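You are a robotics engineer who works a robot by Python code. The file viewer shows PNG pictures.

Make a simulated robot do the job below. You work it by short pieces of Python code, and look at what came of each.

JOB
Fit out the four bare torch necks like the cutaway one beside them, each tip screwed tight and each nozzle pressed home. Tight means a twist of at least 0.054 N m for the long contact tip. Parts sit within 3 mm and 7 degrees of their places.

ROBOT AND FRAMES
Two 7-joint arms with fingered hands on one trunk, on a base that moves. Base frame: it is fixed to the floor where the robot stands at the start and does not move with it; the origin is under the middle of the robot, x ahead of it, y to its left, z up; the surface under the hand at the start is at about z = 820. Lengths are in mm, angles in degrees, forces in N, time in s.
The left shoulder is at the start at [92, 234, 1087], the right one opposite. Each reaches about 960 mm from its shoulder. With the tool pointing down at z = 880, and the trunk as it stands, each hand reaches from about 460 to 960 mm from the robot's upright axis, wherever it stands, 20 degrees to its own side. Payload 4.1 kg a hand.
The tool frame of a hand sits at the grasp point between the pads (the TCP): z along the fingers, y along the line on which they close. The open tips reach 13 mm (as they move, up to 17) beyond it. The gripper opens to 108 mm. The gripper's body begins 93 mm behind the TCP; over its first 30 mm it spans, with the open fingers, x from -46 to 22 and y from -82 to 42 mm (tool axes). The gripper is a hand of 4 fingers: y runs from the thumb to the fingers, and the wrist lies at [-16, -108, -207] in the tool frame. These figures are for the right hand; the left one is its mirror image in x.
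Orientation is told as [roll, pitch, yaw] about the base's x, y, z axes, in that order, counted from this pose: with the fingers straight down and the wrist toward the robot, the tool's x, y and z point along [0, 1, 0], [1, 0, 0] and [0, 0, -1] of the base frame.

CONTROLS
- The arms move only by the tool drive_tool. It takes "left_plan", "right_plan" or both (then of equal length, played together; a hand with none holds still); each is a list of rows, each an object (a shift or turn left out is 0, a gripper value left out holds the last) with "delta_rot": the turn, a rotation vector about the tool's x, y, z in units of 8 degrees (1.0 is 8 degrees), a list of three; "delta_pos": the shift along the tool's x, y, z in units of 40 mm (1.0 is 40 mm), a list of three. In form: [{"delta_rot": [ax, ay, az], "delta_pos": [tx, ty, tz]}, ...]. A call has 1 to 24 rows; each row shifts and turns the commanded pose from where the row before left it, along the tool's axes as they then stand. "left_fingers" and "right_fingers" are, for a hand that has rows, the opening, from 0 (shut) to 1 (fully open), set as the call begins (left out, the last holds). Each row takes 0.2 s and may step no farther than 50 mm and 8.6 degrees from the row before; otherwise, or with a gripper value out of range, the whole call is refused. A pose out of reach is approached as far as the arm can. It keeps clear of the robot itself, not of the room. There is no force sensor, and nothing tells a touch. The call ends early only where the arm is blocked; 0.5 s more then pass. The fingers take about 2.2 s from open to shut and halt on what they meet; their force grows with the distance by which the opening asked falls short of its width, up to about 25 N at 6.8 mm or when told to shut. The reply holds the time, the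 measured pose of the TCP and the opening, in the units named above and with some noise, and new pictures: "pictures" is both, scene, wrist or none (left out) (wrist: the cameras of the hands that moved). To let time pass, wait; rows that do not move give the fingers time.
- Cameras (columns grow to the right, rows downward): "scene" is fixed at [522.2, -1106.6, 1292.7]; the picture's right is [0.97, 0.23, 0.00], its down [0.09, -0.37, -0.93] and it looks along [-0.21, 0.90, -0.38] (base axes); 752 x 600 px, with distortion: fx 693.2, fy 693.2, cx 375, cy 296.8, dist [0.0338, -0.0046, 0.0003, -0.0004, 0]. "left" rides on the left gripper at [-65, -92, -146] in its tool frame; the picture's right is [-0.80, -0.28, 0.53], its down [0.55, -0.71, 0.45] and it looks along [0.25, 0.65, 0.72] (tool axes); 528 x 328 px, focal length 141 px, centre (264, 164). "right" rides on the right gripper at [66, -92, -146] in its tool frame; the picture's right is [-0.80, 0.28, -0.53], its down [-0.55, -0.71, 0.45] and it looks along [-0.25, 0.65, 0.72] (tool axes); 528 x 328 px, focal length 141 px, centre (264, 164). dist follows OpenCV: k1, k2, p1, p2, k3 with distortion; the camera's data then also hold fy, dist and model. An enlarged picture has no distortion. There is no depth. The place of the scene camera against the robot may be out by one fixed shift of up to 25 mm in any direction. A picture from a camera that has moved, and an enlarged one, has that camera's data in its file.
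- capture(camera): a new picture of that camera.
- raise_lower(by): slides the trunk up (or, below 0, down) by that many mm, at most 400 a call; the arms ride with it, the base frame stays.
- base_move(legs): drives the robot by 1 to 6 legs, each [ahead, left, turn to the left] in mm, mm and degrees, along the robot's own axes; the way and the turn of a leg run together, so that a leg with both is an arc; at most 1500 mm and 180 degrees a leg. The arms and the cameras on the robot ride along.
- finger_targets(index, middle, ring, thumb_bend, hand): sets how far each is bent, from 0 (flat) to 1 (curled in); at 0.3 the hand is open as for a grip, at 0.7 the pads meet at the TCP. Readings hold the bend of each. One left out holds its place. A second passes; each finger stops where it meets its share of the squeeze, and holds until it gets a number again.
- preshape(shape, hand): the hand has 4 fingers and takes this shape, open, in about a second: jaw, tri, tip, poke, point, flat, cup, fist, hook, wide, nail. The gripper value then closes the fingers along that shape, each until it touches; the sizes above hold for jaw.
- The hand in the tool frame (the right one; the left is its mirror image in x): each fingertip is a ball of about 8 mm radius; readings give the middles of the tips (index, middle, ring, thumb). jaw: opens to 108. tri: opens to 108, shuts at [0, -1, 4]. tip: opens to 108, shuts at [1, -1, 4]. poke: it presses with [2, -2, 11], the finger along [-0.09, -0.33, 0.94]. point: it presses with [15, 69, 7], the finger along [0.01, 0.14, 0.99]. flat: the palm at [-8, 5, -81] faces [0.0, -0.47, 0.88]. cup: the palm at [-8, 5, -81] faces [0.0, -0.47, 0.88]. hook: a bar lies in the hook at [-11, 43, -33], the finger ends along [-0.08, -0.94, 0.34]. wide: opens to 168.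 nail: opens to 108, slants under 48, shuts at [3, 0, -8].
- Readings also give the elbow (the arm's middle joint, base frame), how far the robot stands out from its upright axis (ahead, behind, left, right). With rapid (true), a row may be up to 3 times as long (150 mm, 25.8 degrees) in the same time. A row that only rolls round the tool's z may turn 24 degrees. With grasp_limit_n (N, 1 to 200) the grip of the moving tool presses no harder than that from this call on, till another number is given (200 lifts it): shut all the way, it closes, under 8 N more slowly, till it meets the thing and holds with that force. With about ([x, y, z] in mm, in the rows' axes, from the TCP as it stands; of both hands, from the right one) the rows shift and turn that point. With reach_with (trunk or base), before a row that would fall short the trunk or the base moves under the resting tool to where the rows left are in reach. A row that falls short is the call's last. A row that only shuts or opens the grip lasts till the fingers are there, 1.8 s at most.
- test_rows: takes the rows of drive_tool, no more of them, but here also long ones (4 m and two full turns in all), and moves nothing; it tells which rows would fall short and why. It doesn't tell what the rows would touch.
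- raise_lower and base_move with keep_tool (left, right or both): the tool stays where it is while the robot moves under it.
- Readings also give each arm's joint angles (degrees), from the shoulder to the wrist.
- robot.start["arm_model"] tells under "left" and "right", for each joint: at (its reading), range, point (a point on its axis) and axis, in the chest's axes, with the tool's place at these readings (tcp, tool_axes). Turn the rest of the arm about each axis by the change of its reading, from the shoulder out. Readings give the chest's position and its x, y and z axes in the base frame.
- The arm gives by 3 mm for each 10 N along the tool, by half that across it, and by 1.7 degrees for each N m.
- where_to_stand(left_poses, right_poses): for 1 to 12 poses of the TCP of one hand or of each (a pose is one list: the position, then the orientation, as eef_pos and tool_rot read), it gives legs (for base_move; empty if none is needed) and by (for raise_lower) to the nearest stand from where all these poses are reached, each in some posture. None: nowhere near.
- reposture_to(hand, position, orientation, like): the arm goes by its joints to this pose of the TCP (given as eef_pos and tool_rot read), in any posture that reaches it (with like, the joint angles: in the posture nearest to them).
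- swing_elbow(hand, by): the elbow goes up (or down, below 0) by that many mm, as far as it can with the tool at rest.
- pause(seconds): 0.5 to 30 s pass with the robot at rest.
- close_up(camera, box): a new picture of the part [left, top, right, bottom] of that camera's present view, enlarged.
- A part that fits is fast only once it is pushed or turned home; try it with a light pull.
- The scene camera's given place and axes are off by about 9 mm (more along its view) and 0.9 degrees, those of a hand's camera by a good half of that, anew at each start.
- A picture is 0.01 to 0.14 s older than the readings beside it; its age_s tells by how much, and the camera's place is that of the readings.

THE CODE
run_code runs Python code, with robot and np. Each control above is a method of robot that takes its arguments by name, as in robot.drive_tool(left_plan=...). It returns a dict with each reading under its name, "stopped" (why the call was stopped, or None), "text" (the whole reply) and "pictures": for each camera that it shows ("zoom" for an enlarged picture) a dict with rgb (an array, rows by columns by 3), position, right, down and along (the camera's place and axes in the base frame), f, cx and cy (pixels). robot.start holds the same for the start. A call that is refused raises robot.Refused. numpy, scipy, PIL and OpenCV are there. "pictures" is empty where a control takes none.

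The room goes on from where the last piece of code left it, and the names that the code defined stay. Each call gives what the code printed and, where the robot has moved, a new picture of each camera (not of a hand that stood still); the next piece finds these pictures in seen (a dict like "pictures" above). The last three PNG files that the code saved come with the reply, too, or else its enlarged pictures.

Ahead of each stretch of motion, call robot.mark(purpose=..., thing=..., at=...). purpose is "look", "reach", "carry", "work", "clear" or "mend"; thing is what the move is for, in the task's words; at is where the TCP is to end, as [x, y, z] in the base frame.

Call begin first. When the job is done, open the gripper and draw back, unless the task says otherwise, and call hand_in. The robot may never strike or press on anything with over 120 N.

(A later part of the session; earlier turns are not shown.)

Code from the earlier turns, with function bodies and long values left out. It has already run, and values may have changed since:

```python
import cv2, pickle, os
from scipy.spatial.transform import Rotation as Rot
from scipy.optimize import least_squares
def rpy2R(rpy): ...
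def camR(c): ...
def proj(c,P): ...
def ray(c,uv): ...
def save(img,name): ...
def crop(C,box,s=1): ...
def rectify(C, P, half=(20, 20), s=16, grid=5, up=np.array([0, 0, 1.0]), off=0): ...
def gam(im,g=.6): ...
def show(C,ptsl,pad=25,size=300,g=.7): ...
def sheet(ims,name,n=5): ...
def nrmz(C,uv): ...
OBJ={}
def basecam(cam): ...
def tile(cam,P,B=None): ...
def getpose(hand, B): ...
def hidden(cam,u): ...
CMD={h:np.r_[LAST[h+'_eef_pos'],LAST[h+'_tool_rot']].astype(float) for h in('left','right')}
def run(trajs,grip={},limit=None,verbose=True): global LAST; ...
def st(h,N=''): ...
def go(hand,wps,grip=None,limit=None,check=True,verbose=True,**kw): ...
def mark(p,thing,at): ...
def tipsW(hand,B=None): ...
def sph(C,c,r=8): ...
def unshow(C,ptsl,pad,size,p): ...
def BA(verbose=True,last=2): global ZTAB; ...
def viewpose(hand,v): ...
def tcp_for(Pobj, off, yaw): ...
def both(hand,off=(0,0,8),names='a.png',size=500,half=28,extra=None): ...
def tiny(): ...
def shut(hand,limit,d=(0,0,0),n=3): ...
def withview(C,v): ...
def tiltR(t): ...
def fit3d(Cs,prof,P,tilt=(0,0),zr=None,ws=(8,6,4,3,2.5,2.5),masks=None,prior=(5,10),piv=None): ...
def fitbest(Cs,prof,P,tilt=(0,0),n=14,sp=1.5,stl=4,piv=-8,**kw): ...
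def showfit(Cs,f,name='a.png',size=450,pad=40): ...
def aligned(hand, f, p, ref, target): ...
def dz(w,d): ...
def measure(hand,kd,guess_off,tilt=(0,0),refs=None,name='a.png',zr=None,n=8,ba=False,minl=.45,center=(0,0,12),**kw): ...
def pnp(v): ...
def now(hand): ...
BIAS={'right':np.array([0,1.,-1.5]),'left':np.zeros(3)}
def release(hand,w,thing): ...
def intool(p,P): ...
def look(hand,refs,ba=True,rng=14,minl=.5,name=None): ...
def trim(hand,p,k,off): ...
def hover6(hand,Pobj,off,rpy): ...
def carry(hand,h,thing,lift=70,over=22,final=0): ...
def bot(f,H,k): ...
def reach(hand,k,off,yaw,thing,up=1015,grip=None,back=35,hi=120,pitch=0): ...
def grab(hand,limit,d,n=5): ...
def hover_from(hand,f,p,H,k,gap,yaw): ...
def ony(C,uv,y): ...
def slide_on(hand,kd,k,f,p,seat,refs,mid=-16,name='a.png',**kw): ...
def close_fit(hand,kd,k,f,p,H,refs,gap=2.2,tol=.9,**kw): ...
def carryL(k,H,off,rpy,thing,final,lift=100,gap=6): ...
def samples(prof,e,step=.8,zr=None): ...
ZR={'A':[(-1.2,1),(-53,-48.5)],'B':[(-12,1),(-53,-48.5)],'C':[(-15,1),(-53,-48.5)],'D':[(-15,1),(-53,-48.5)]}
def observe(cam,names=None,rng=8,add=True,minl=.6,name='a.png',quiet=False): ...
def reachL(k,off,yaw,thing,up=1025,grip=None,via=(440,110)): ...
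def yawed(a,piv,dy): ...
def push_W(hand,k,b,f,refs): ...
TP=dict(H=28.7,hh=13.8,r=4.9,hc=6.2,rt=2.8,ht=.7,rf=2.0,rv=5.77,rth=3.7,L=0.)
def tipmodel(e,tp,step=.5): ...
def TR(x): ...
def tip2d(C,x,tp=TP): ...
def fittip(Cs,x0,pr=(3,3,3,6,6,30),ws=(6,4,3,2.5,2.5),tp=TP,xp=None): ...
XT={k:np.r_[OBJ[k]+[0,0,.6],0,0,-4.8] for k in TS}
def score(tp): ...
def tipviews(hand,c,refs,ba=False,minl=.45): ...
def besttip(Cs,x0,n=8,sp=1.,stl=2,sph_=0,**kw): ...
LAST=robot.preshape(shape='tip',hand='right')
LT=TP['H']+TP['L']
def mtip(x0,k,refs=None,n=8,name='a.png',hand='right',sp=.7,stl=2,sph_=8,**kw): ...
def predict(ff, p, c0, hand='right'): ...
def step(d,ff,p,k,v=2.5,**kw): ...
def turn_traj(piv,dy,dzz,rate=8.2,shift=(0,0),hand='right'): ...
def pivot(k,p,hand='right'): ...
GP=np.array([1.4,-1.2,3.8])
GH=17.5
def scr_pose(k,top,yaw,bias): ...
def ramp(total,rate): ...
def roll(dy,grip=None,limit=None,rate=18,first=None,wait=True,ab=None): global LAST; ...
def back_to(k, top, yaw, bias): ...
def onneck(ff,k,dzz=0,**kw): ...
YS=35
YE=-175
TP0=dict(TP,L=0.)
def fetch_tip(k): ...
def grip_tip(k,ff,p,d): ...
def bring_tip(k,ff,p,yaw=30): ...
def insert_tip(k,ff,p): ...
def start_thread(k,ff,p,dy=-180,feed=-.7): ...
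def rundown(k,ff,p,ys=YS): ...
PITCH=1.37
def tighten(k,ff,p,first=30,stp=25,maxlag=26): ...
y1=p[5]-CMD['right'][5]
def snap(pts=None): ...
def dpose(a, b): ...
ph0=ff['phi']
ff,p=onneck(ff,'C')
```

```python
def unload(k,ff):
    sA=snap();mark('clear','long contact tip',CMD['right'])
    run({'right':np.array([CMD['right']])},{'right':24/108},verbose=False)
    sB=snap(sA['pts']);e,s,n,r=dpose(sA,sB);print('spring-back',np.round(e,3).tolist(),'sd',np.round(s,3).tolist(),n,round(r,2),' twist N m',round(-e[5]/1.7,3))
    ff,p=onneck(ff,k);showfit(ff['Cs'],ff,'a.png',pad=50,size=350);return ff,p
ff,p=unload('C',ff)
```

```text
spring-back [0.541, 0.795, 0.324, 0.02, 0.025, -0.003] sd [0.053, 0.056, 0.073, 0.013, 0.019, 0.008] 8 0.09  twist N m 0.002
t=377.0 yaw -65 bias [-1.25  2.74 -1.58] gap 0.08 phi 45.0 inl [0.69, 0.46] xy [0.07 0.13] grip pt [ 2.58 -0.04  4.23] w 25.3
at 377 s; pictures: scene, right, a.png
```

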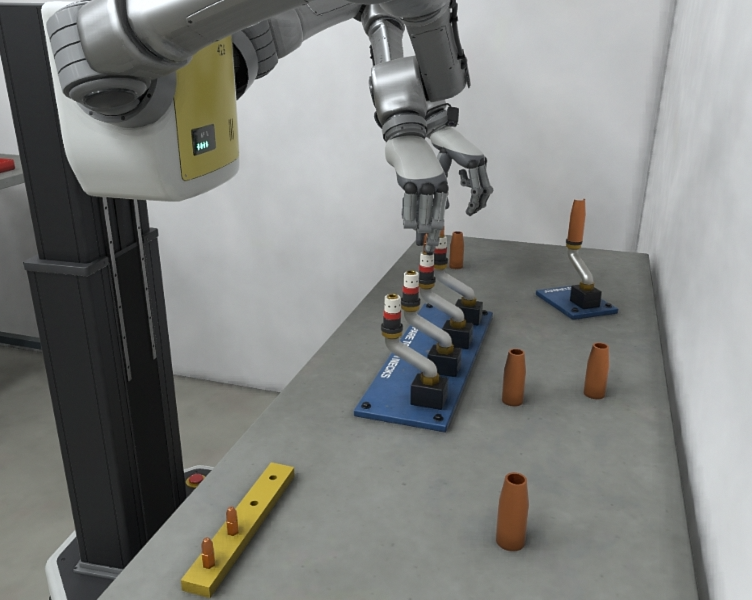

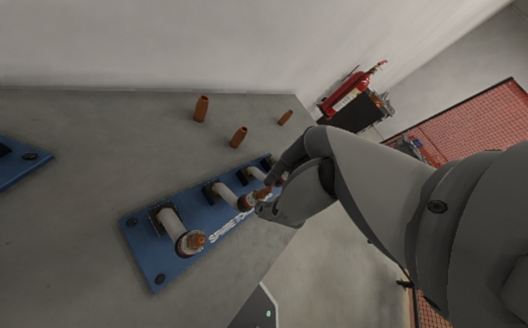

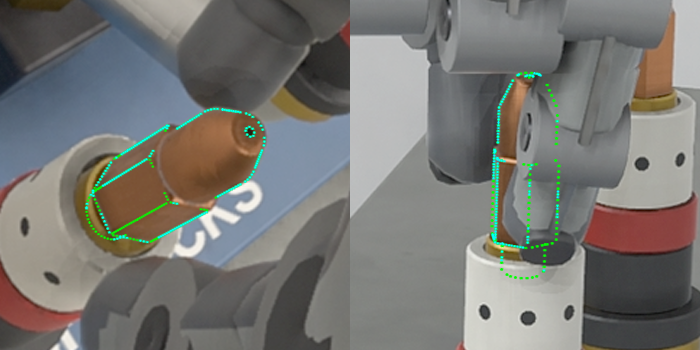

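```python
def recentre(k,ff,p,yaw):
    # fingers open: turn to this yaw, ending centred on the tip
    e=scr_pose(k,ff['P'][2],yaw,(p-CMD['right'])[:3]);go('right',[e],v=42,verbose=False)
    return onneck(ff,k)
mark('work','long contact tip',CMD['right'])
ff,p=recentre('C',ff,p,-31)
s0=snap()
run({'right':np.array([CMD['right']]*3)},{'right':0},200);print(LAST['right_bend'])
s1=snap(s0['pts']);print('closing moved the hand',np.round(dpose(s0,s1)[0],3).tolist())
roll(-32,rate=8,ab=np.array([1.6,-1.2,0.]));st('right');print(LAST['right_bend'])
ff,p=onneck(ff,'C');showfit(ff['Cs'],ff,'b.png',pad=50,size=350)
ff,p=unload('C',ff)
```

```text
t=378.9 yaw -31 bias [-1.01  2.23 -1.95] gap -0.04 phi 46.5 inl [0.73, 0.75] xy [0.11 0.14] grip pt [ 1.88 -1.66  3.55] w 25.7
[right t=381.0 n=3] at [ 382.1 -145.7  986.4    0.    -0.4  -30.6] err [-1.24  2.26 -1.52  0.   -0.4   0.4 ] w=7.7 tips=[[1.5, 9.0, 3.6], [-8.8, -4.5, -59.8], [-27.2, -6.1, -68.6], [0.7, -12.9, 2.8]] elbow=[319.6, -373.2, 1388.1]
[0.69, 0.99, 1.0, 0.66]
closing moved the hand [0.073, 0.587, 0.073, -0.102, 0.029, 0.156]
[right t=382.5 n=] at [ 379.1 -147.   986.2    0.1   -0.5  -62.7] err [-3.15  0.76 -1.72  0.1  -0.5   0.3 ] w=6.4 tips=[[2.3, 8.2, 3.7], [-9.1, -2.9, -63.5], [-26.3, -5.2, -71.7], [-0.2, -12.6, 3.6]] elbow=[331.9, -339.9, 1365.2]
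[0.7, 1.0, 1.0, 0.66]
t=382.5 yaw -63 bias [-2.5   0.64 -2.74] gap 0.05 phi 44.5 inl [0.49, 0.26] xy [ 0.52 -0.04] grip pt [ 3.96 -2.12  2.66] w 6.4
spring-back [2.428, 0.644, -0.263, 0.061, 0.004, 0.063] sd [0.082, 0.067, 0.092, 0.014, 0.027, 0.01] 8 0.18  twist N m -0.037
t=384.2 yaw -63 bias [-0.44  1.21 -2.84] gap 0.06 phi 44.9 inl [0.73, 0.47] xy [ 0.37 -0.36] grip pt [ 1.57 -2.34  2.56] w 27.7
at 384 s; pictures: scene, b.png, a.png
```

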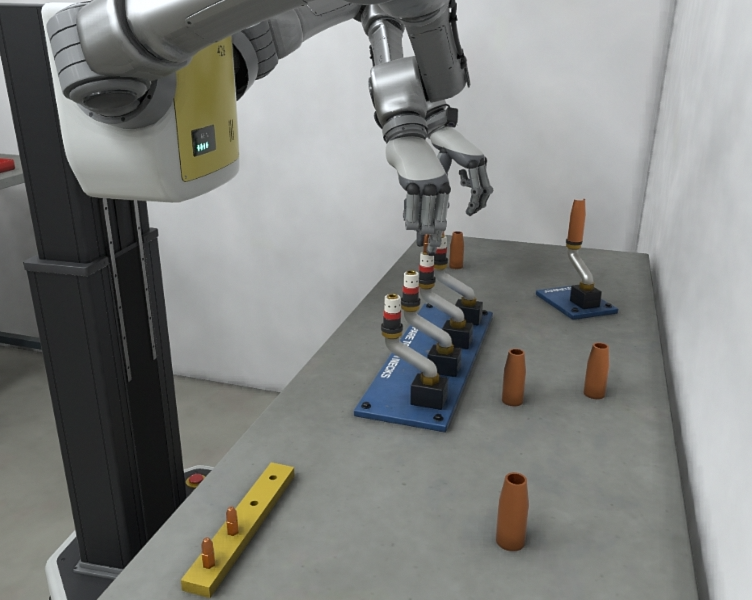

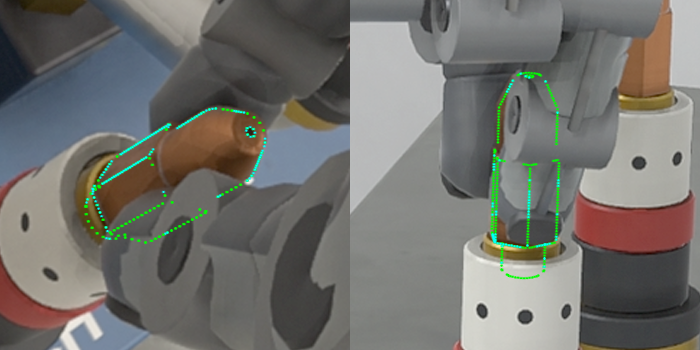

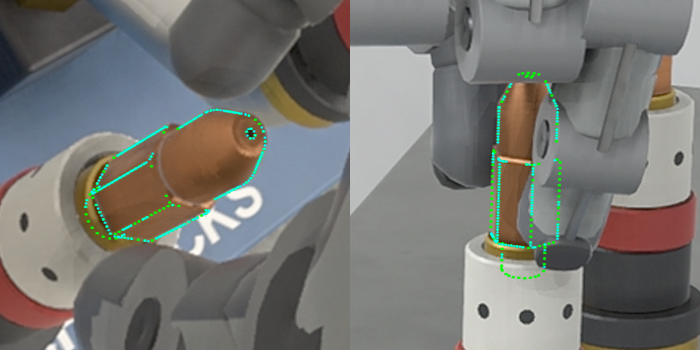

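```python
ZR['C']=[(-53,-48.5)]
ff,p,d=fetch_tip('T2')
ff,p=grip_tip('T2',ff,p,d)
ff,p,b=bring_tip('B',ff,p)
```

```text
[ 270.87 -611.97  860.8     0.07   -0.2    -3.19] [0.59, 0.55] grip point [-1.41 -4.52  5.1 ] trim [-4.14  0.05 -1.51] bias [ 2.81  1.4  -1.68]
grip point [-0.93 -1.83  3.91] trim [-1.71 -1.04 -0.16]
grip point [ 1.26 -1.19  4.15] trim [ 0.07  0.39 -0.36]
[right t=392.1 n=1] at [ 269.9 -612.9  848.5   -0.1   -3.4  -34.5] err [ 2.56  2.54 -0.17 -0.1  -0.4   0.5 ] w=7.1 tips=[[0.6, 10.0, 3.8], [-8.9, -3.4, -57.3], [-27.3, -6.3, -65.5], [-0.6, -12.1, 2.9]] elbow=[-4.6, -654.8, 1325.2]
[ 272.39 -611.85  861.74   -0.41    0.91  -11.35] [0.58, 0.28] in tool [  2.17   0.97 -14.18]
refs 5 tool-cmd [ 0.75  3.63 -2.62 -0.27 -0.14  0.43] | top [ 0.44  3.96 41.22] tilt [-0.11 -0.4 ] phi 51.0 inl [0.59, 0.56] end [0.68 3.89 6.64] gap 12.94 in tool [  2.78   1.01 -14.76]
at 396 s; pictures: scene, right, b.png, a.png
```

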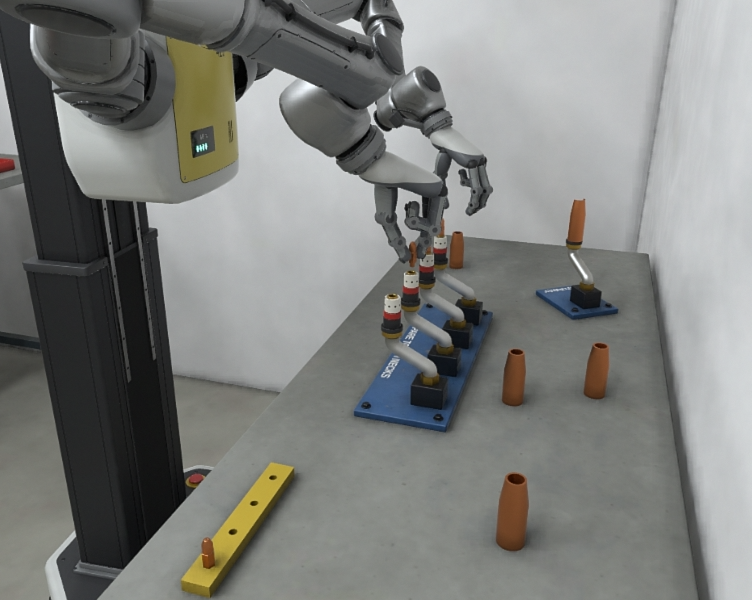

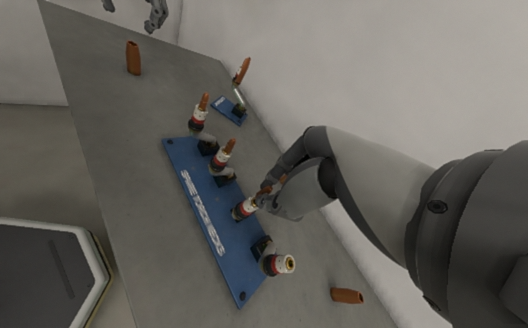

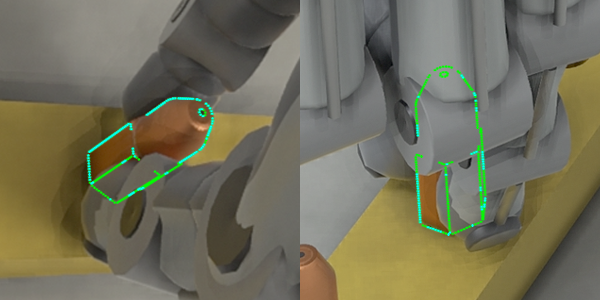

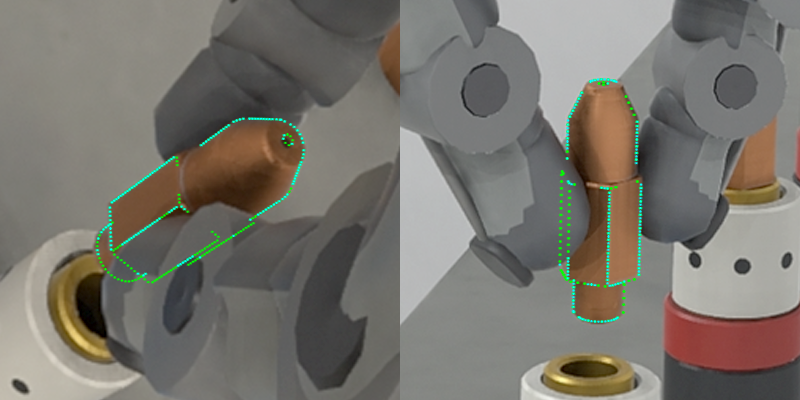

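```python
def insert_tip(k,ff,p):
    c0=CMD['right'].copy();a=aligned('right',ff,p,[0,0,-LT],OBJ[k]);go('right',[dz(a,3.2)],v=4,verbose=False)
    ff,p,b=mtip(predict(ff,p,c0),k,n=10)
    if np.hypot(*b[:2])>.7:
        ff,p,b=step(-b+[0,0,min(b[2],1.6)],ff,p,k,n=10)
    globals().update(ff=ff,p=p,b=b);assert np.hypot(*b[:2])<.9 and np.linalg.norm(ff['tilt'])<2.5
    return step(-b+[0,0,-2.6],ff,p,k,v=1.5,n=10)
ff,p,b=insert_tip('B',ff,p)
assert b[2]<-.7 and np.hypot(*b[:2])<.8 and np.linalg.norm(ff['tilt'])<2.5
ff,p,b=start_thread('B',ff,p)
```

```text
refs 5 tool-cmd [ 0.37  2.15 -1.72 -0.46  0.    0.5 ] | top [-0.51 -1.44 38.71] tilt [-0.1  -0.05] phi 51.2 inl [0.54, 0.54] end [-0.48 -1.5   4.13] gap 10.43 in tool [  2.83   0.89 -14.8 ]
refs 5 tool-cmd [ 0.11  2.39 -2.09 -0.47  0.08  0.48] | top [ 0.02  0.27 35.44] tilt [0.24 0.86] phi 52.3 inl [0.62, 0.58] end [-0.49  0.41  0.87] gap 7.16 in tool [  2.63   1.1  -14.42]
refs 5 tool-cmd [-0.05  2.4  -1.23 -0.41  0.1   0.47] | top [ 0.1  -0.02 33.42] tilt [-0.2  -0.08] phi 50.8 inl [0.57, 0.64] end [ 0.15 -0.14 -1.16] gap 5.14 in tool [  2.88   0.97 -15.  ]
refs 3 tool-cmd [-0.32  3.45 -1.17  0.39 -0.11  0.27] | top [ 0.16 -0.01 32.91] tilt [0.15 0.03] phi -135.5 inl [0.49, 0.68] end [ 0.14  0.08 -1.67] gap 4.63 in tool [  3.65   1.21 -15.06]
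refs 2 tool-cmd [ 0.54  3.67 -3.5   0.33 -0.07  0.24] | top [ 0.1   0.45 32.73] tilt [ 0.02 -0.06] phi -136.6 inl [0.42, 0.67] end [ 0.13  0.46 -1.85] gap 4.45 in tool [  2.92   1.68 -12.69]
advance 0.5039949495084102 rise under pull -0.18080024713776766
at 405 s; pictures: scene, right, b.png, a.png
```

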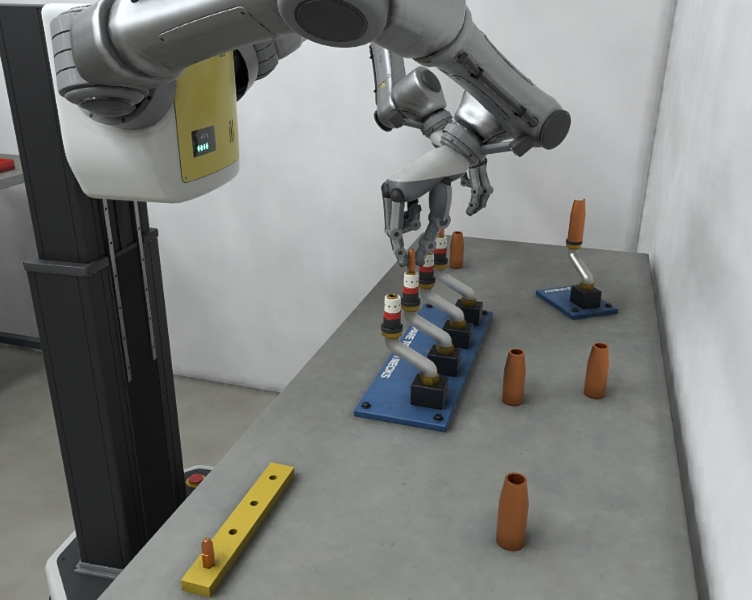

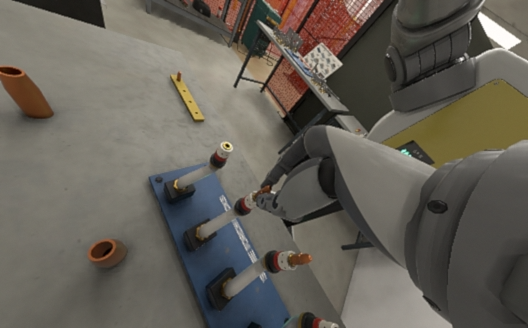

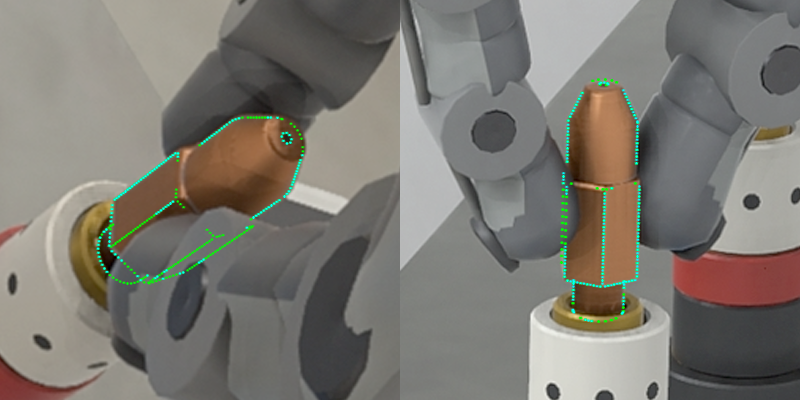

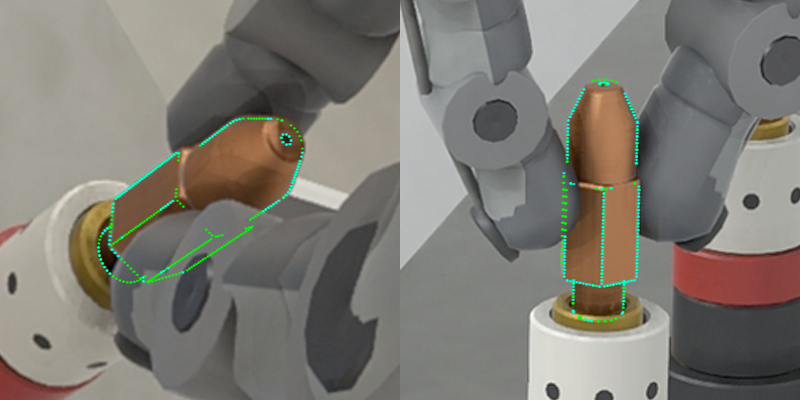

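```python
def rundown(k,ff,p,ys=YS):
    while True:
        g0=ff['gap'];rem=(g0+.1)/PITCH*360
        if rem<130: break
        dy=max(YE-CMD['right'][5],-(rem-55))
        assert np.linalg.norm((ff['gp']-GP)[:2])<2.8 and abs(ff['gp'][2]-GP[2])<2.6,'off centre'
        bias=(p-CMD['right'])[:3]*.7+.3*BIAS['right'];BIAS['right']=bias
        roll(dy,grip=0,limit=10,rate=16);adv=-dy/360*PITCH*.96;y=ys
        if rem+dy*.96<150:
            f2,_=onneck(ff,k,-adv);y=ys-(ys-(f2['phi']+30+4))%60
        back_to(k,ff['P'][2]-adv,y,bias);ff,p=onneck(ff,k,-adv)
        globals().update(ff=ff,p=p)
        assert g0-ff['gap']>.3*adv,'no advance'
    return ff,p
BIAS['right']=np.array([.1,2.6,-2.])
back_to('B',ff['P'][2],YS,BIAS['right']);ff,p=onneck(ff,'B')
ff,p=rundown('B',ff,p);showfit(ff['Cs'],ff,'a.png',pad=50,size=350)
```

```text
t=409.1 yaw 35 bias [ 0.46  3.1  -2.24] gap 4.48 phi 43.8 inl [0.64, 0.78] xy [ 0.1  -0.11] grip pt [ 1.1  -1.75  3.52] w 22.3
t=419.2 yaw 35 bias [ 1.16  2.51 -2.06] gap 3.89 phi 14.9 inl [0.58, 0.77] xy [ 0.11 -0.1 ] grip pt [ 2.11 -1.58  3.71] w 21.1
t=427.8 yaw 35 bias [-0.52  3.01 -1.71] gap 3.00 phi 3.1 inl [0.66, 0.76] xy [ 0.1 -0.1] grip pt [ 0.18 -0.2   4.3 ] w 21.7
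t=436.4 yaw 35 bias [-0.54  3.07 -2.2 ] gap 2.55 phi 41.4 inl [0.55, 0.8] xy [ 0.17 -0.2 ] grip pt [ 0.77 -0.9   3.1 ] w 24.2
t=444.9 yaw 35 bias [ 0.01  3.18 -2.46] gap 1.70 phi 13.4 inl [0.68, 0.76] xy [ 0.07 -0.07] grip pt [ 1.46 -1.6   3.5 ] w 21.4
t=453.7 yaw 35 bias [-0.02  3.35 -2.54] gap 0.82 phi 3.3 inl [0.67, 0.71] xy [ 0.09 -0.17] grip pt [ 1.15 -1.42  3.71] w 20.7
t=458.5 yaw -152 bias [ 1.45  5.06 -0.71] gap 0.13 phi 44.1 inl [0.35, 0.58] xy [0.07 0.78] grip pt [0.44 0.72 6.25] w 5.5
t=462.4 yaw 18 bias [ 0.02  2.31 -2.16] gap 0.07 phi 45.0 inl [0.63, 0.69] xy [ 0.1  -0.12] grip pt [ 2.24 -0.91  4.17] w 22.8
at 462 s; pictures: scene, right, a.png
```

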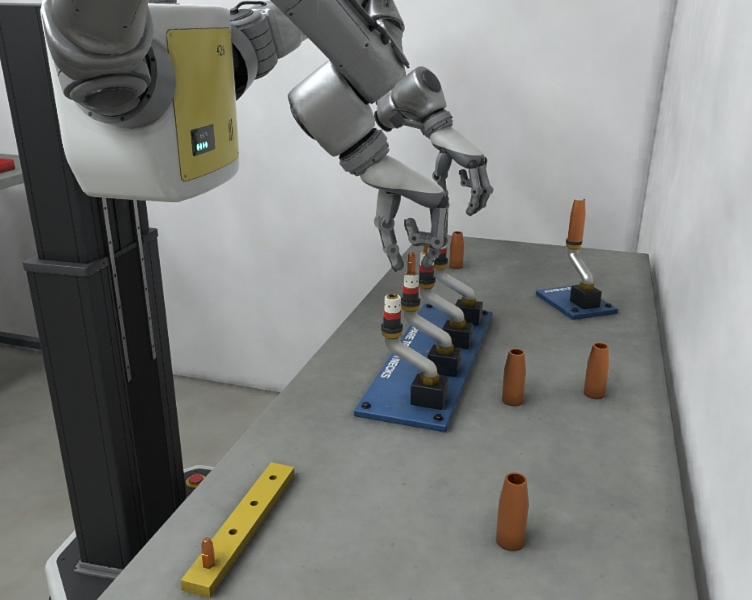

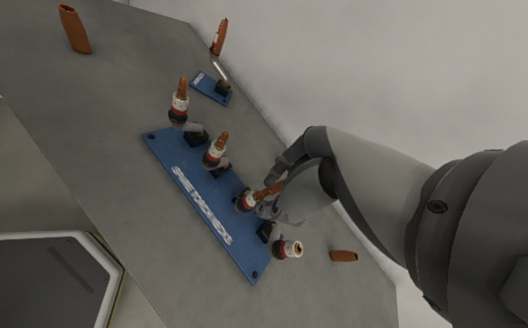

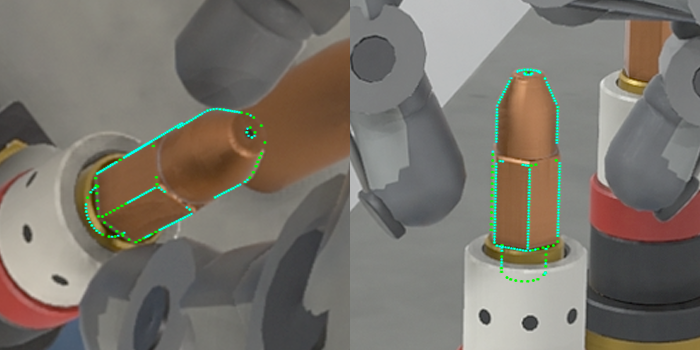

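```python
ff,p=tighten('B',ff,p,first=45,stp=24,maxlag=28)
```

```text
t=465.1 yaw -27 bias [-2.12 -0.74 -2.28] gap -0.12 phi 9.4 inl [0.6, 0.46] xy [0.05 0.28] grip pt [ 6.44 -1.11  4.2 ] w 2.2
   hand 45 tip 35.7 lag 9.3 yaw err 0.84 tips [1.0, 6.7, 3.5] [1.1, -9.7, 2.5]
at 465 s; pictures: scene, right, a.png
```

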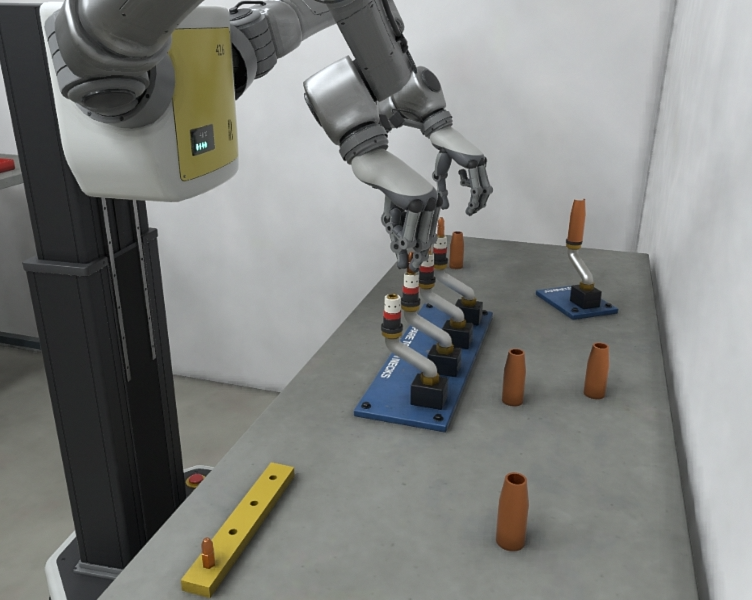

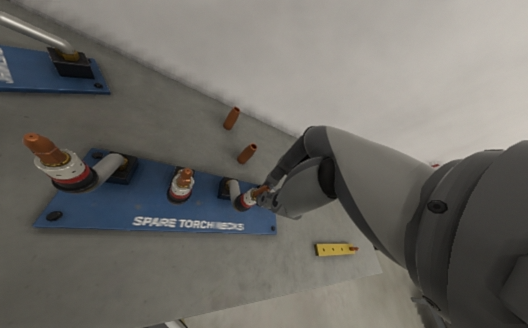

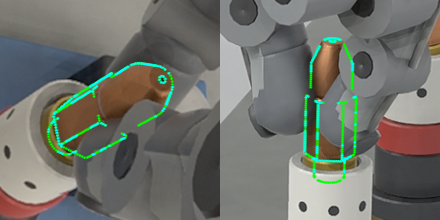

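```python
run({'right':np.array([CMD['right']])},{'right':22/108},verbose=False)
ff,p=onneck(ff,'B');GP=np.array([1.8,-1.3,3.8])
y=30-(30-(ff['phi']+30+6))%60;print(y)
ff,p=recentre('B',ff,p,y);showfit(ff['Cs'],ff,'b.png',pad=50,size=300)
ff,p=tighten('B',ff,p,first=22,stp=18,maxlag=24)
```

```text
t=466.6 yaw -27 bias [-0.08  2.13 -1.84] gap -0.03 phi 8.4 inl [0.7, 0.74] xy [0.03 0.14] grip pt [ 2.82 -1.64  4.58] w 23.7
-15.551367911956255
t=467.8 yaw -16 bias [-0.4   2.61 -1.89] gap -0.08 phi 10.1 inl [0.66, 0.67] xy [-0.03  0.03] grip pt [ 1.46 -0.92  3.79] w 22.8
t=470.2 yaw -38 bias [ 0.01  2.01 -2.79] gap -0.17 phi 46.6 inl [0.42, 0.52] xy [0.09 0.31] grip pt [ 2.18 -1.65  2.98] w 4.8
   hand 22 tip 23.5 lag -1.5 yaw err 0.62 tips [1.5, 9.2, 4.0] [-0.5, -12.1, 2.5]
t=471.3 yaw -56 bias [-1.44  0.72 -3.2 ] gap -0.04 phi 49.1 inl [0.55, 0.49] xy [0.19 0.13] grip pt [ 4.   -1.81  2.45] w 4.7
   hand 18 tip -2.5 lag 19.0 yaw err 0.96 tips [2.2, 8.4, 4.5] [-0.5, -12.1, 2.5]
at 471 s; pictures: scene, right, b.png, a.png
```

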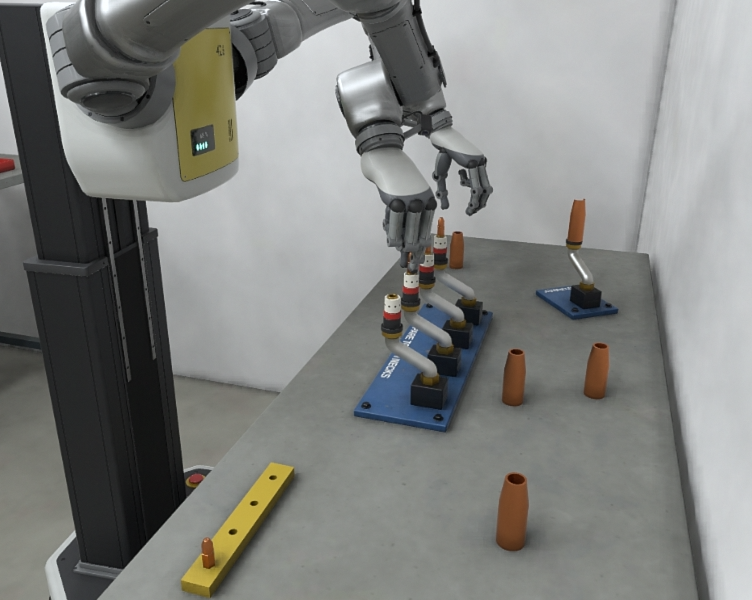

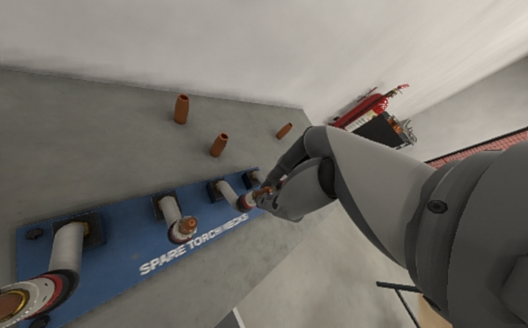

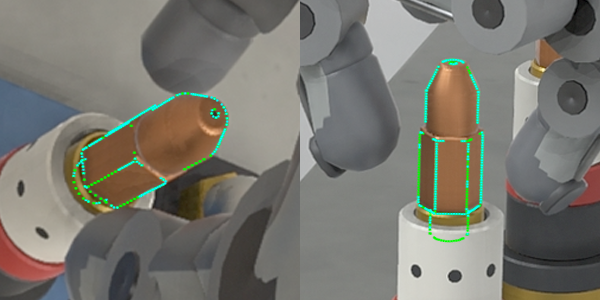

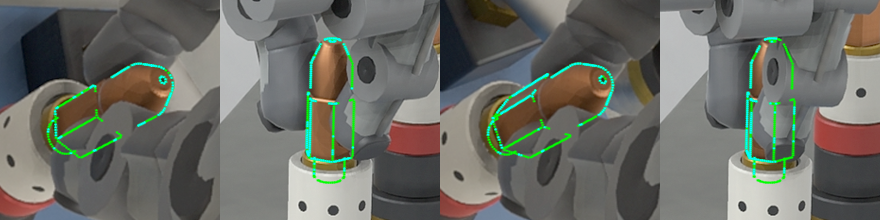

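```python
ff,p=unload('B',ff);print('yaw err',p[5]-CMD['right'][5])
```

```text
spring-back [1.416, 1.26, 1.17, -0.075, 0.049, -0.016] sd [0.047, 0.055, 0.097, 0.018, 0.025, 0.012] 8 0.24  twist N m 0.009
t=472.7 yaw -56 bias [-0.33  2.55 -1.32] gap -0.13 phi 48.5 inl [0.68, 0.53] xy [0.02 0.27] grip pt [ 1.98 -1.18  4.41] w 26.7
yaw err 0.8373754146264929
at 473 s; pictures: scene, right, a.png
```

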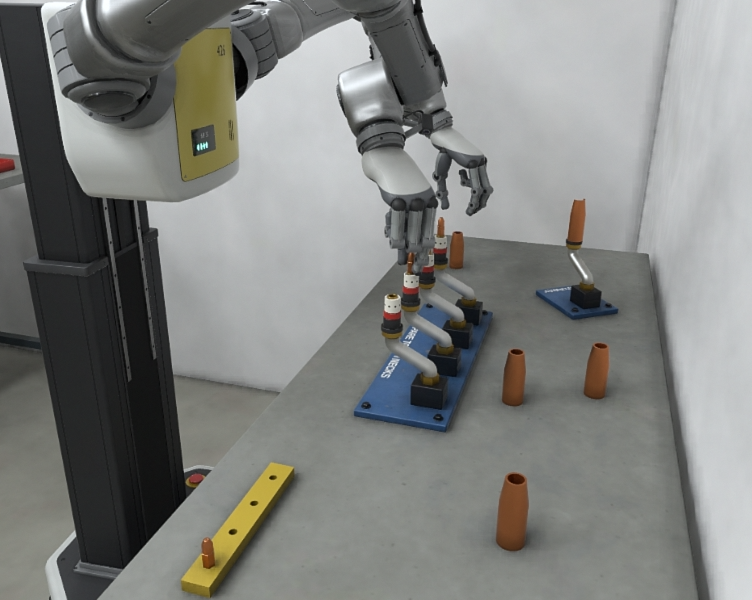

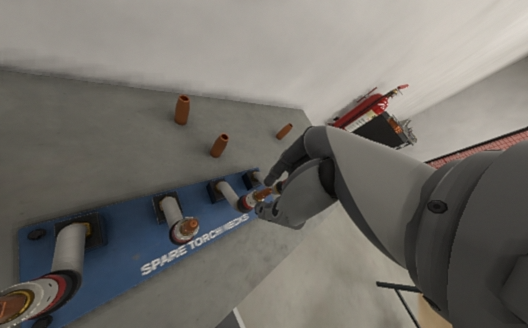

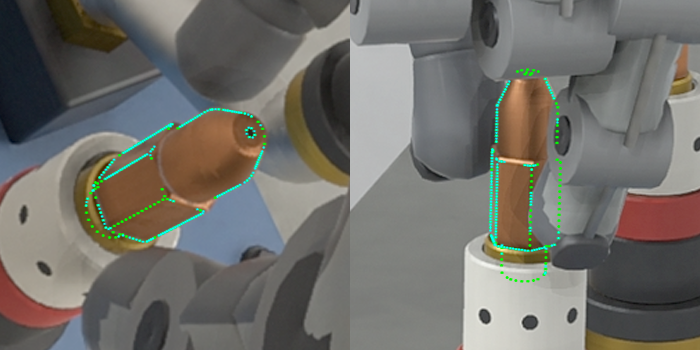

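```python
mark('work','long contact tip',CMD['right'])
GHs=GH;GH=18.5
ff,p=recentre('B',ff,p,-30);GH=GHs
run({'right':np.array([CMD['right']]*2)},{'right':0},200,verbose=False)
ff,p=onneck(ff,'B');s0=snap();t0=LAST['time_s'];print(LAST['chest position'])
go('right',[dz(CMD['right'],7)],v=5,verbose=False)
s1=snap(s0['pts']);print(LAST['time_s']-t0,'hand rose',np.round(dpose(s0,s1)[0],2),LAST['chest position']);ff,p=onneck(ff,'B')
LAST=robot.pause(seconds=1.0)
s2=snap(s0['pts']);print(LAST['time_s']-t0,'then',np.round(dpose(s1,s2)[0],2),LAST['chest position']);ff,p=onneck(ff,'B');showfit(ff['Cs'],ff,'a.png',pad=50,size=350)
```

```text
t=474.2 yaw -30 bias [ 0.49  2.53 -2.99] gap -0.30 phi 49.9 inl [0.75, 0.76] xy [-0.01  0.3 ] grip pt [ 1.71 -2.17  2.28] w 25.8
t=476.1 yaw -30 bias [ 0.2   1.85 -3.25] gap -0.08 phi 49.3 inl [0.57, 0.6] xy [-0.    0.32] grip pt [ 2.46 -2.24  0.8 ] w 7.1
[-111.2, -47.3, 1213.7]
0.8999999999999773 hand rose [ 0.54 -0.23  2.2  -0.02  0.13  0.01] [-110.7, -49.3, 1212.6]
t=477.0 yaw -30 bias [ 0.58  1.86 -6.95] gap 0.16 phi 46.9 inl [0.52, 0.61] xy [ 0.15 -0.13] grip pt [ 1.96 -2.22  3.87] w 6.4
1.8999999999999773 then [ 0.22 -0.04  0.75 -0.01 -0.11  0.  ] [-110.8, -49.4, 1212.8]
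t=478.0 yaw -30 bias [ 0.83  1.67 -6.72] gap 0.13 phi 48.0 inl [0.48, 0.62] xy [0.1  0.01] grip pt [ 2.1  -2.65  4.13] w 5.4
at 478 s; pictures: scene, right, a.png
```

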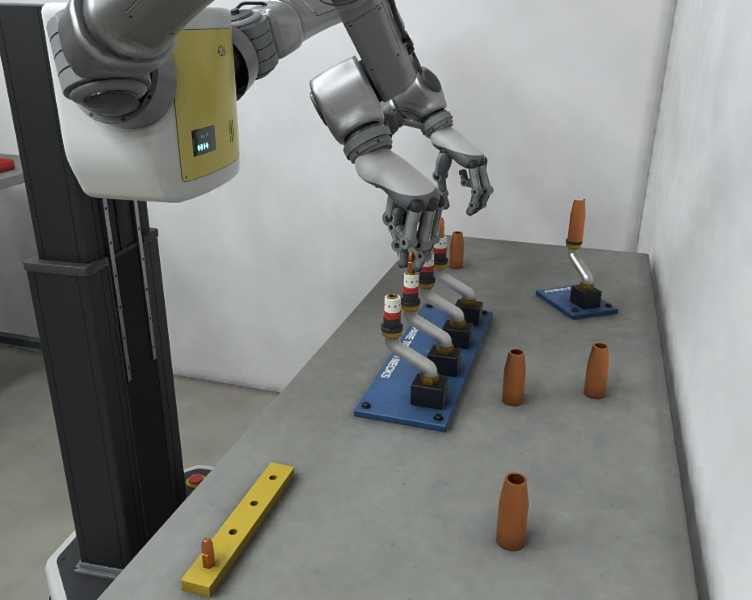

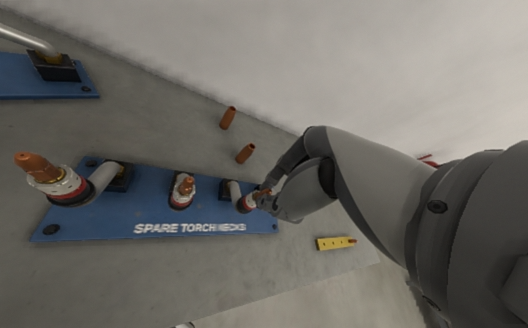

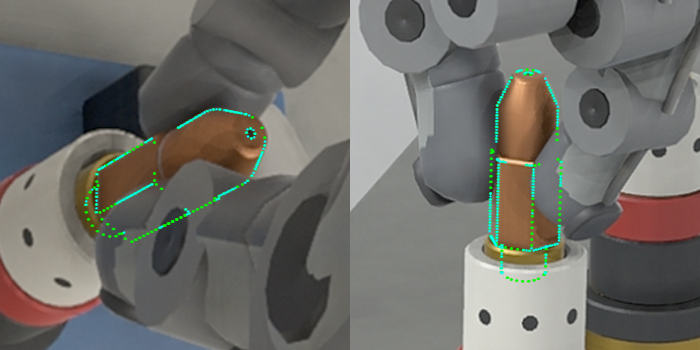

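```python
ph0=ff['phi']
roll(-42,rate=21,first=[dz(CMD['right'],-4.2)],ab=np.array([1.9,-2.,0.]));st('right')
ff,p=onneck(ff,'B');showfit(ff['Cs'],ff,'b.png',pad=50,size=300)
ff,p=unload('B',ff);print('phi before',ph0%60)
```

```text
[right t=479.3 n=] at [ 372.3 -235.9  988.3    0.3   -0.4  -71.3] err [-0.33  1.65 -0.96  0.3  -0.4   0.7 ] w=5.3 tips=[[0.4, 7.4, 3.5], [-9.4, -2.3, -62.6], [-27.2, -4.8, -71.7], [-0.1, -12.2, 3.0]] elbow=[308.3, -421.1, 1363.9]
t=479.3 yaw -72 bias [-0.31  2.17 -2.68] gap 0.29 phi 5.3 inl [0.55, 0.29] xy [0.08 0.25] grip pt [ 2.55 -2.    3.83] w 5.3
spring-back [-0.272, 1.675, 0.284, -0.013, 0.144, -0.013] sd [0.048, 0.029, 0.071, 0.009, 0.023, 0.008] 8 0.52  twist N m 0.008
t=480.8 yaw -72 bias [-0.43  3.62 -2.17] gap -0.32 phi 52.7 inl [0.7, 0.33] xy [0.04 0.02] grip pt [ 2.09 -0.38  4.94] w 23.3
phi before 47.98227468399412
at 481 s; pictures: scene, right, b.png, a.png
```

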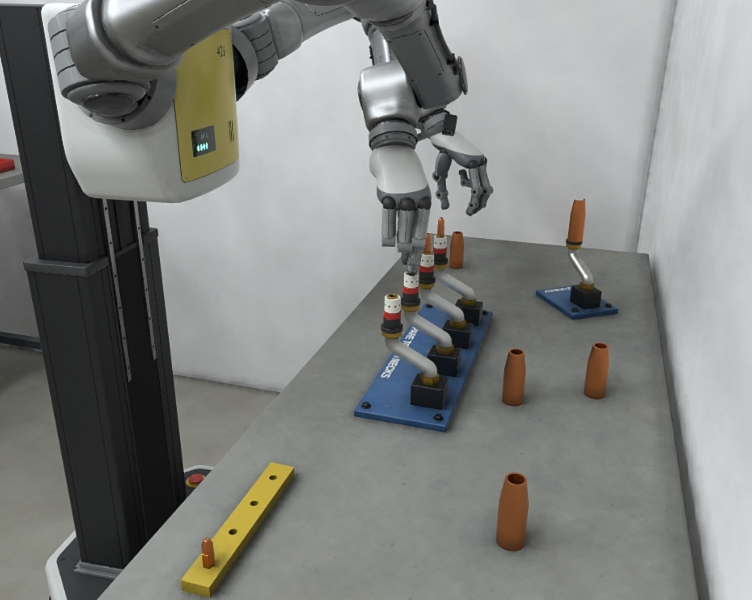

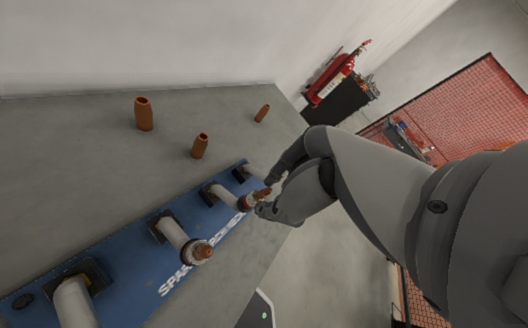

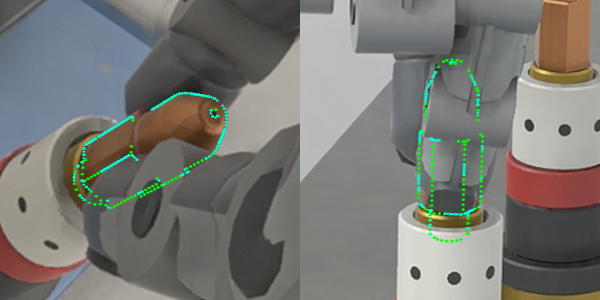

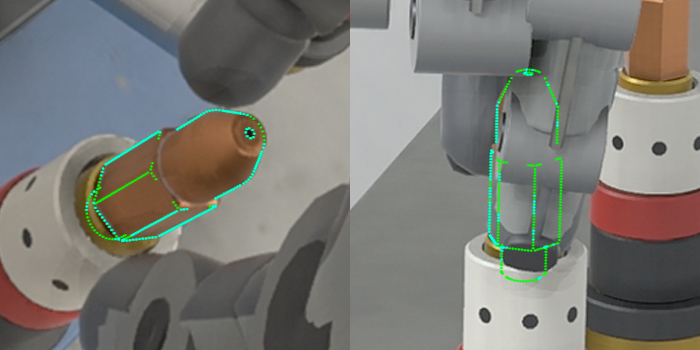

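```python
C=ff['Cs'][0];ims=[]
for ph in range(0,60,6):
    x=np.r_[OBJ['B'][:2]+[.05,0],OBJ['B'][2]+TP['H']-.05,0,0,ph];g=fittip([C],x,pr=(.5,.5,.3,.2,.2,1),ws=(2.5,2.5),tp=TP0);print(ph,round(g['phi'],1),round(g['n'],3),end=' | ')
u=proj(C,OBJ['B']+[0,0,12]);im=gam(crop(C,[u[0]-80,u[1]-60,u[0]+80,u[1]+60],4),.8);save(im,'a.png')
```

```text
0 -0.5 0.582 | 6 5.8 0.464 | 12 12.0 0.45 | 18 18.1 0.419 | 24 24.2 0.486 | 30 29.9 0.554 | 36 35.8 0.529 | 42 42.1 0.523 | 48 48.1 0.607 | 54 53.8 0.706 |
at 481 s; pictures: a.png
```

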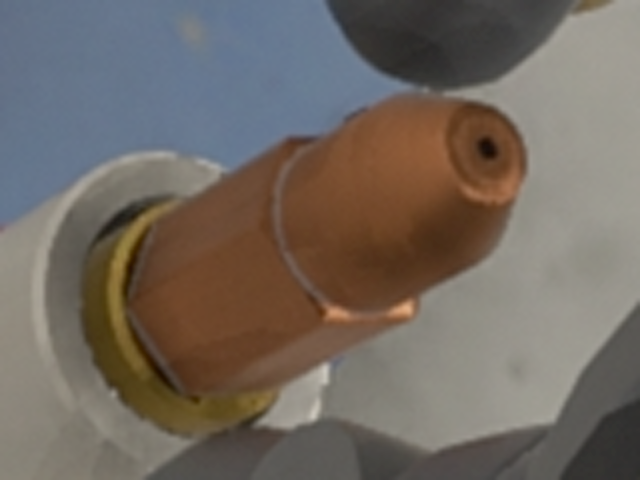

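```python
ZR['B']=[(-53,-48.5)]
def fetch_tip(k):
    PT=XT[k][:3];c=CMD['right'].copy();rpy=[0,-3,-35]
    g=np.r_[PT-[0,0,GH]-rpy2R(rpy)@[.9,-1.,3.8]-[2.8,2.2,-1.3],rpy];mark('reach','long contact tip',g)
    go('right',[np.r_[c[:2],1045,c[3:]],np.r_[320,min(c[1]-120,-420),1045,0,-2,-50],dz(g,90),dz(g,30),dz(g,1.2)],rad=[22,110,70,10,0],v=[28,42,42,30,10],verbose=False)
    Cs,p,v=tipviews('right',PT-[0,0,14],['A','B','N1','N2'])
    ff=besttip(Cs,XT[k],pr=(1,1,.5,.3,.3,3),n=5,sp=.7,stl=.1,tp=TP0);gp=intool(p,ff['P']-[0,0,GH]);d=rpy2R(p[3:])@(gp-[.9,-1.,3.8])
    print(ff['x'],ff['inl'],'grip point',gp,'trim',d,'bias',(p-CMD['right'])[:3]);showfit(Cs,ff,'a.png',pad=70,size=350);return ff,p,d
ff,p,d=fetch_tip('T1')
def scenetips(ks,name='c.png'):
    Bs=basecam('scene');ims=[]
    for k in ks:
        C=tile('scene',OBJ[k]+[0,0,10],Bs);best=None
        for ph in range(0,60,10):
            g=fittip([C],np.r_[OBJ[k]+[0,0,TP['H']],0,0,ph],pr=(.3,.1,1,.2,.2,30),ws=(3,2.5,2.5),tp=TP0)
            if best is None or g['n']>best['n']: best=g
        print(k,'phi',round(best['phi']%60,1),'gap',round(best['P'][2]-OBJ[k][2]-TP['H'],2),best['inl']);ims.append(rectify(C,OBJ[k]+[0,0,10],(12,22),10,grid=0))
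    save(gam(np.hstack(ims),.8),name)
scenetips('BCD')
```

```text
[ 266.63 -655.34  860.71    0.06   -0.22   -2.85] [0.61, 0.27] grip point [-0.19 -4.32  4.62] trim [-3.31  0.96 -1.01] bias [ 5.33  1.59 -1.78]
B phi 49.7 gap -0.04 [0.94]
C phi 46.1 gap -0.01 [0.84]
D phi 43.9 gap 0.03 [0.82]
at 485 s; pictures: scene, right, a.png, c.png
```

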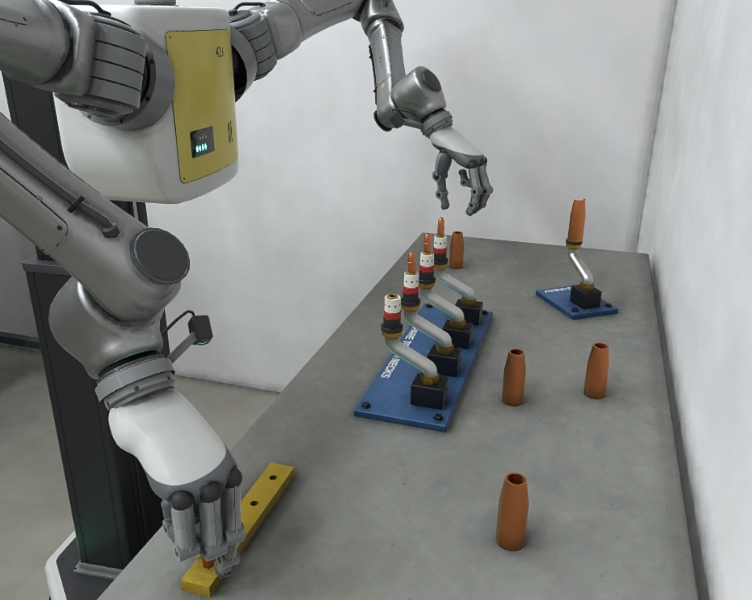

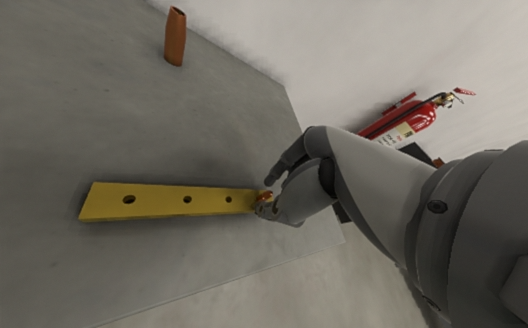

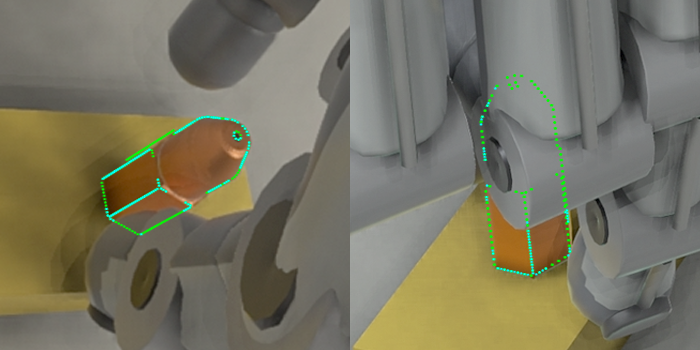

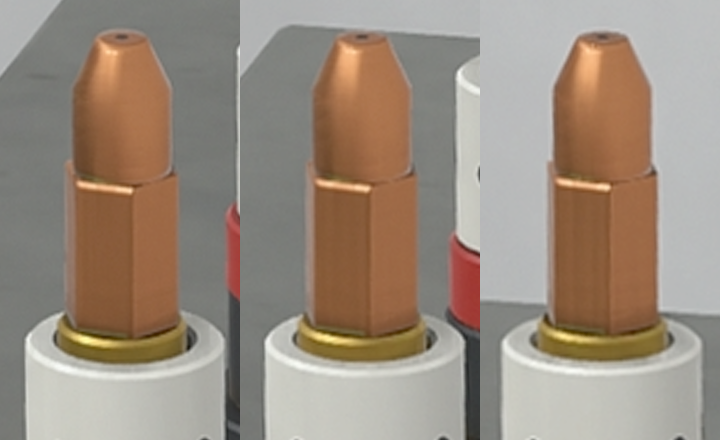

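```python
print(p-CMD['right'])
CMD['right']=np.r_[p[:3]+[0,0,1.5],CMD['right'][3:5],p[5]-.05];BIAS['right']=np.array([-.5,0,-2.])
ff,p=grip_tip('T1',ff,p,d)
ff,p,b=bring_tip('A',ff,p)
```

```text
[ 5.33  1.59 -1.78 -0.03 -0.31  0.3 ]
grip point [ 1.94 -0.15  5.15] trim [ 1.35  0.33 -1.3 ]
grip point [-2.11 -1.63  3.19] trim [-2.26 -2.09  0.59]
Traceback (most recent call last):
  File "code117", line 4, in <module>
    ff,p=grip_tip('T1',ff,p,d)
         ~~~~~~~~^^^^^^^^^^^^^
  File "code98", line 9, in grip_tip
    assert np.linalg.norm(d[:2])<1.6
           ^^^^^^^^^^^^^^^^^^^^^^^^^
AssertionError
at 486 s; pictures: scene, 2333_zoom.png, 2334_zoom.png, 2335_zoom.png
```

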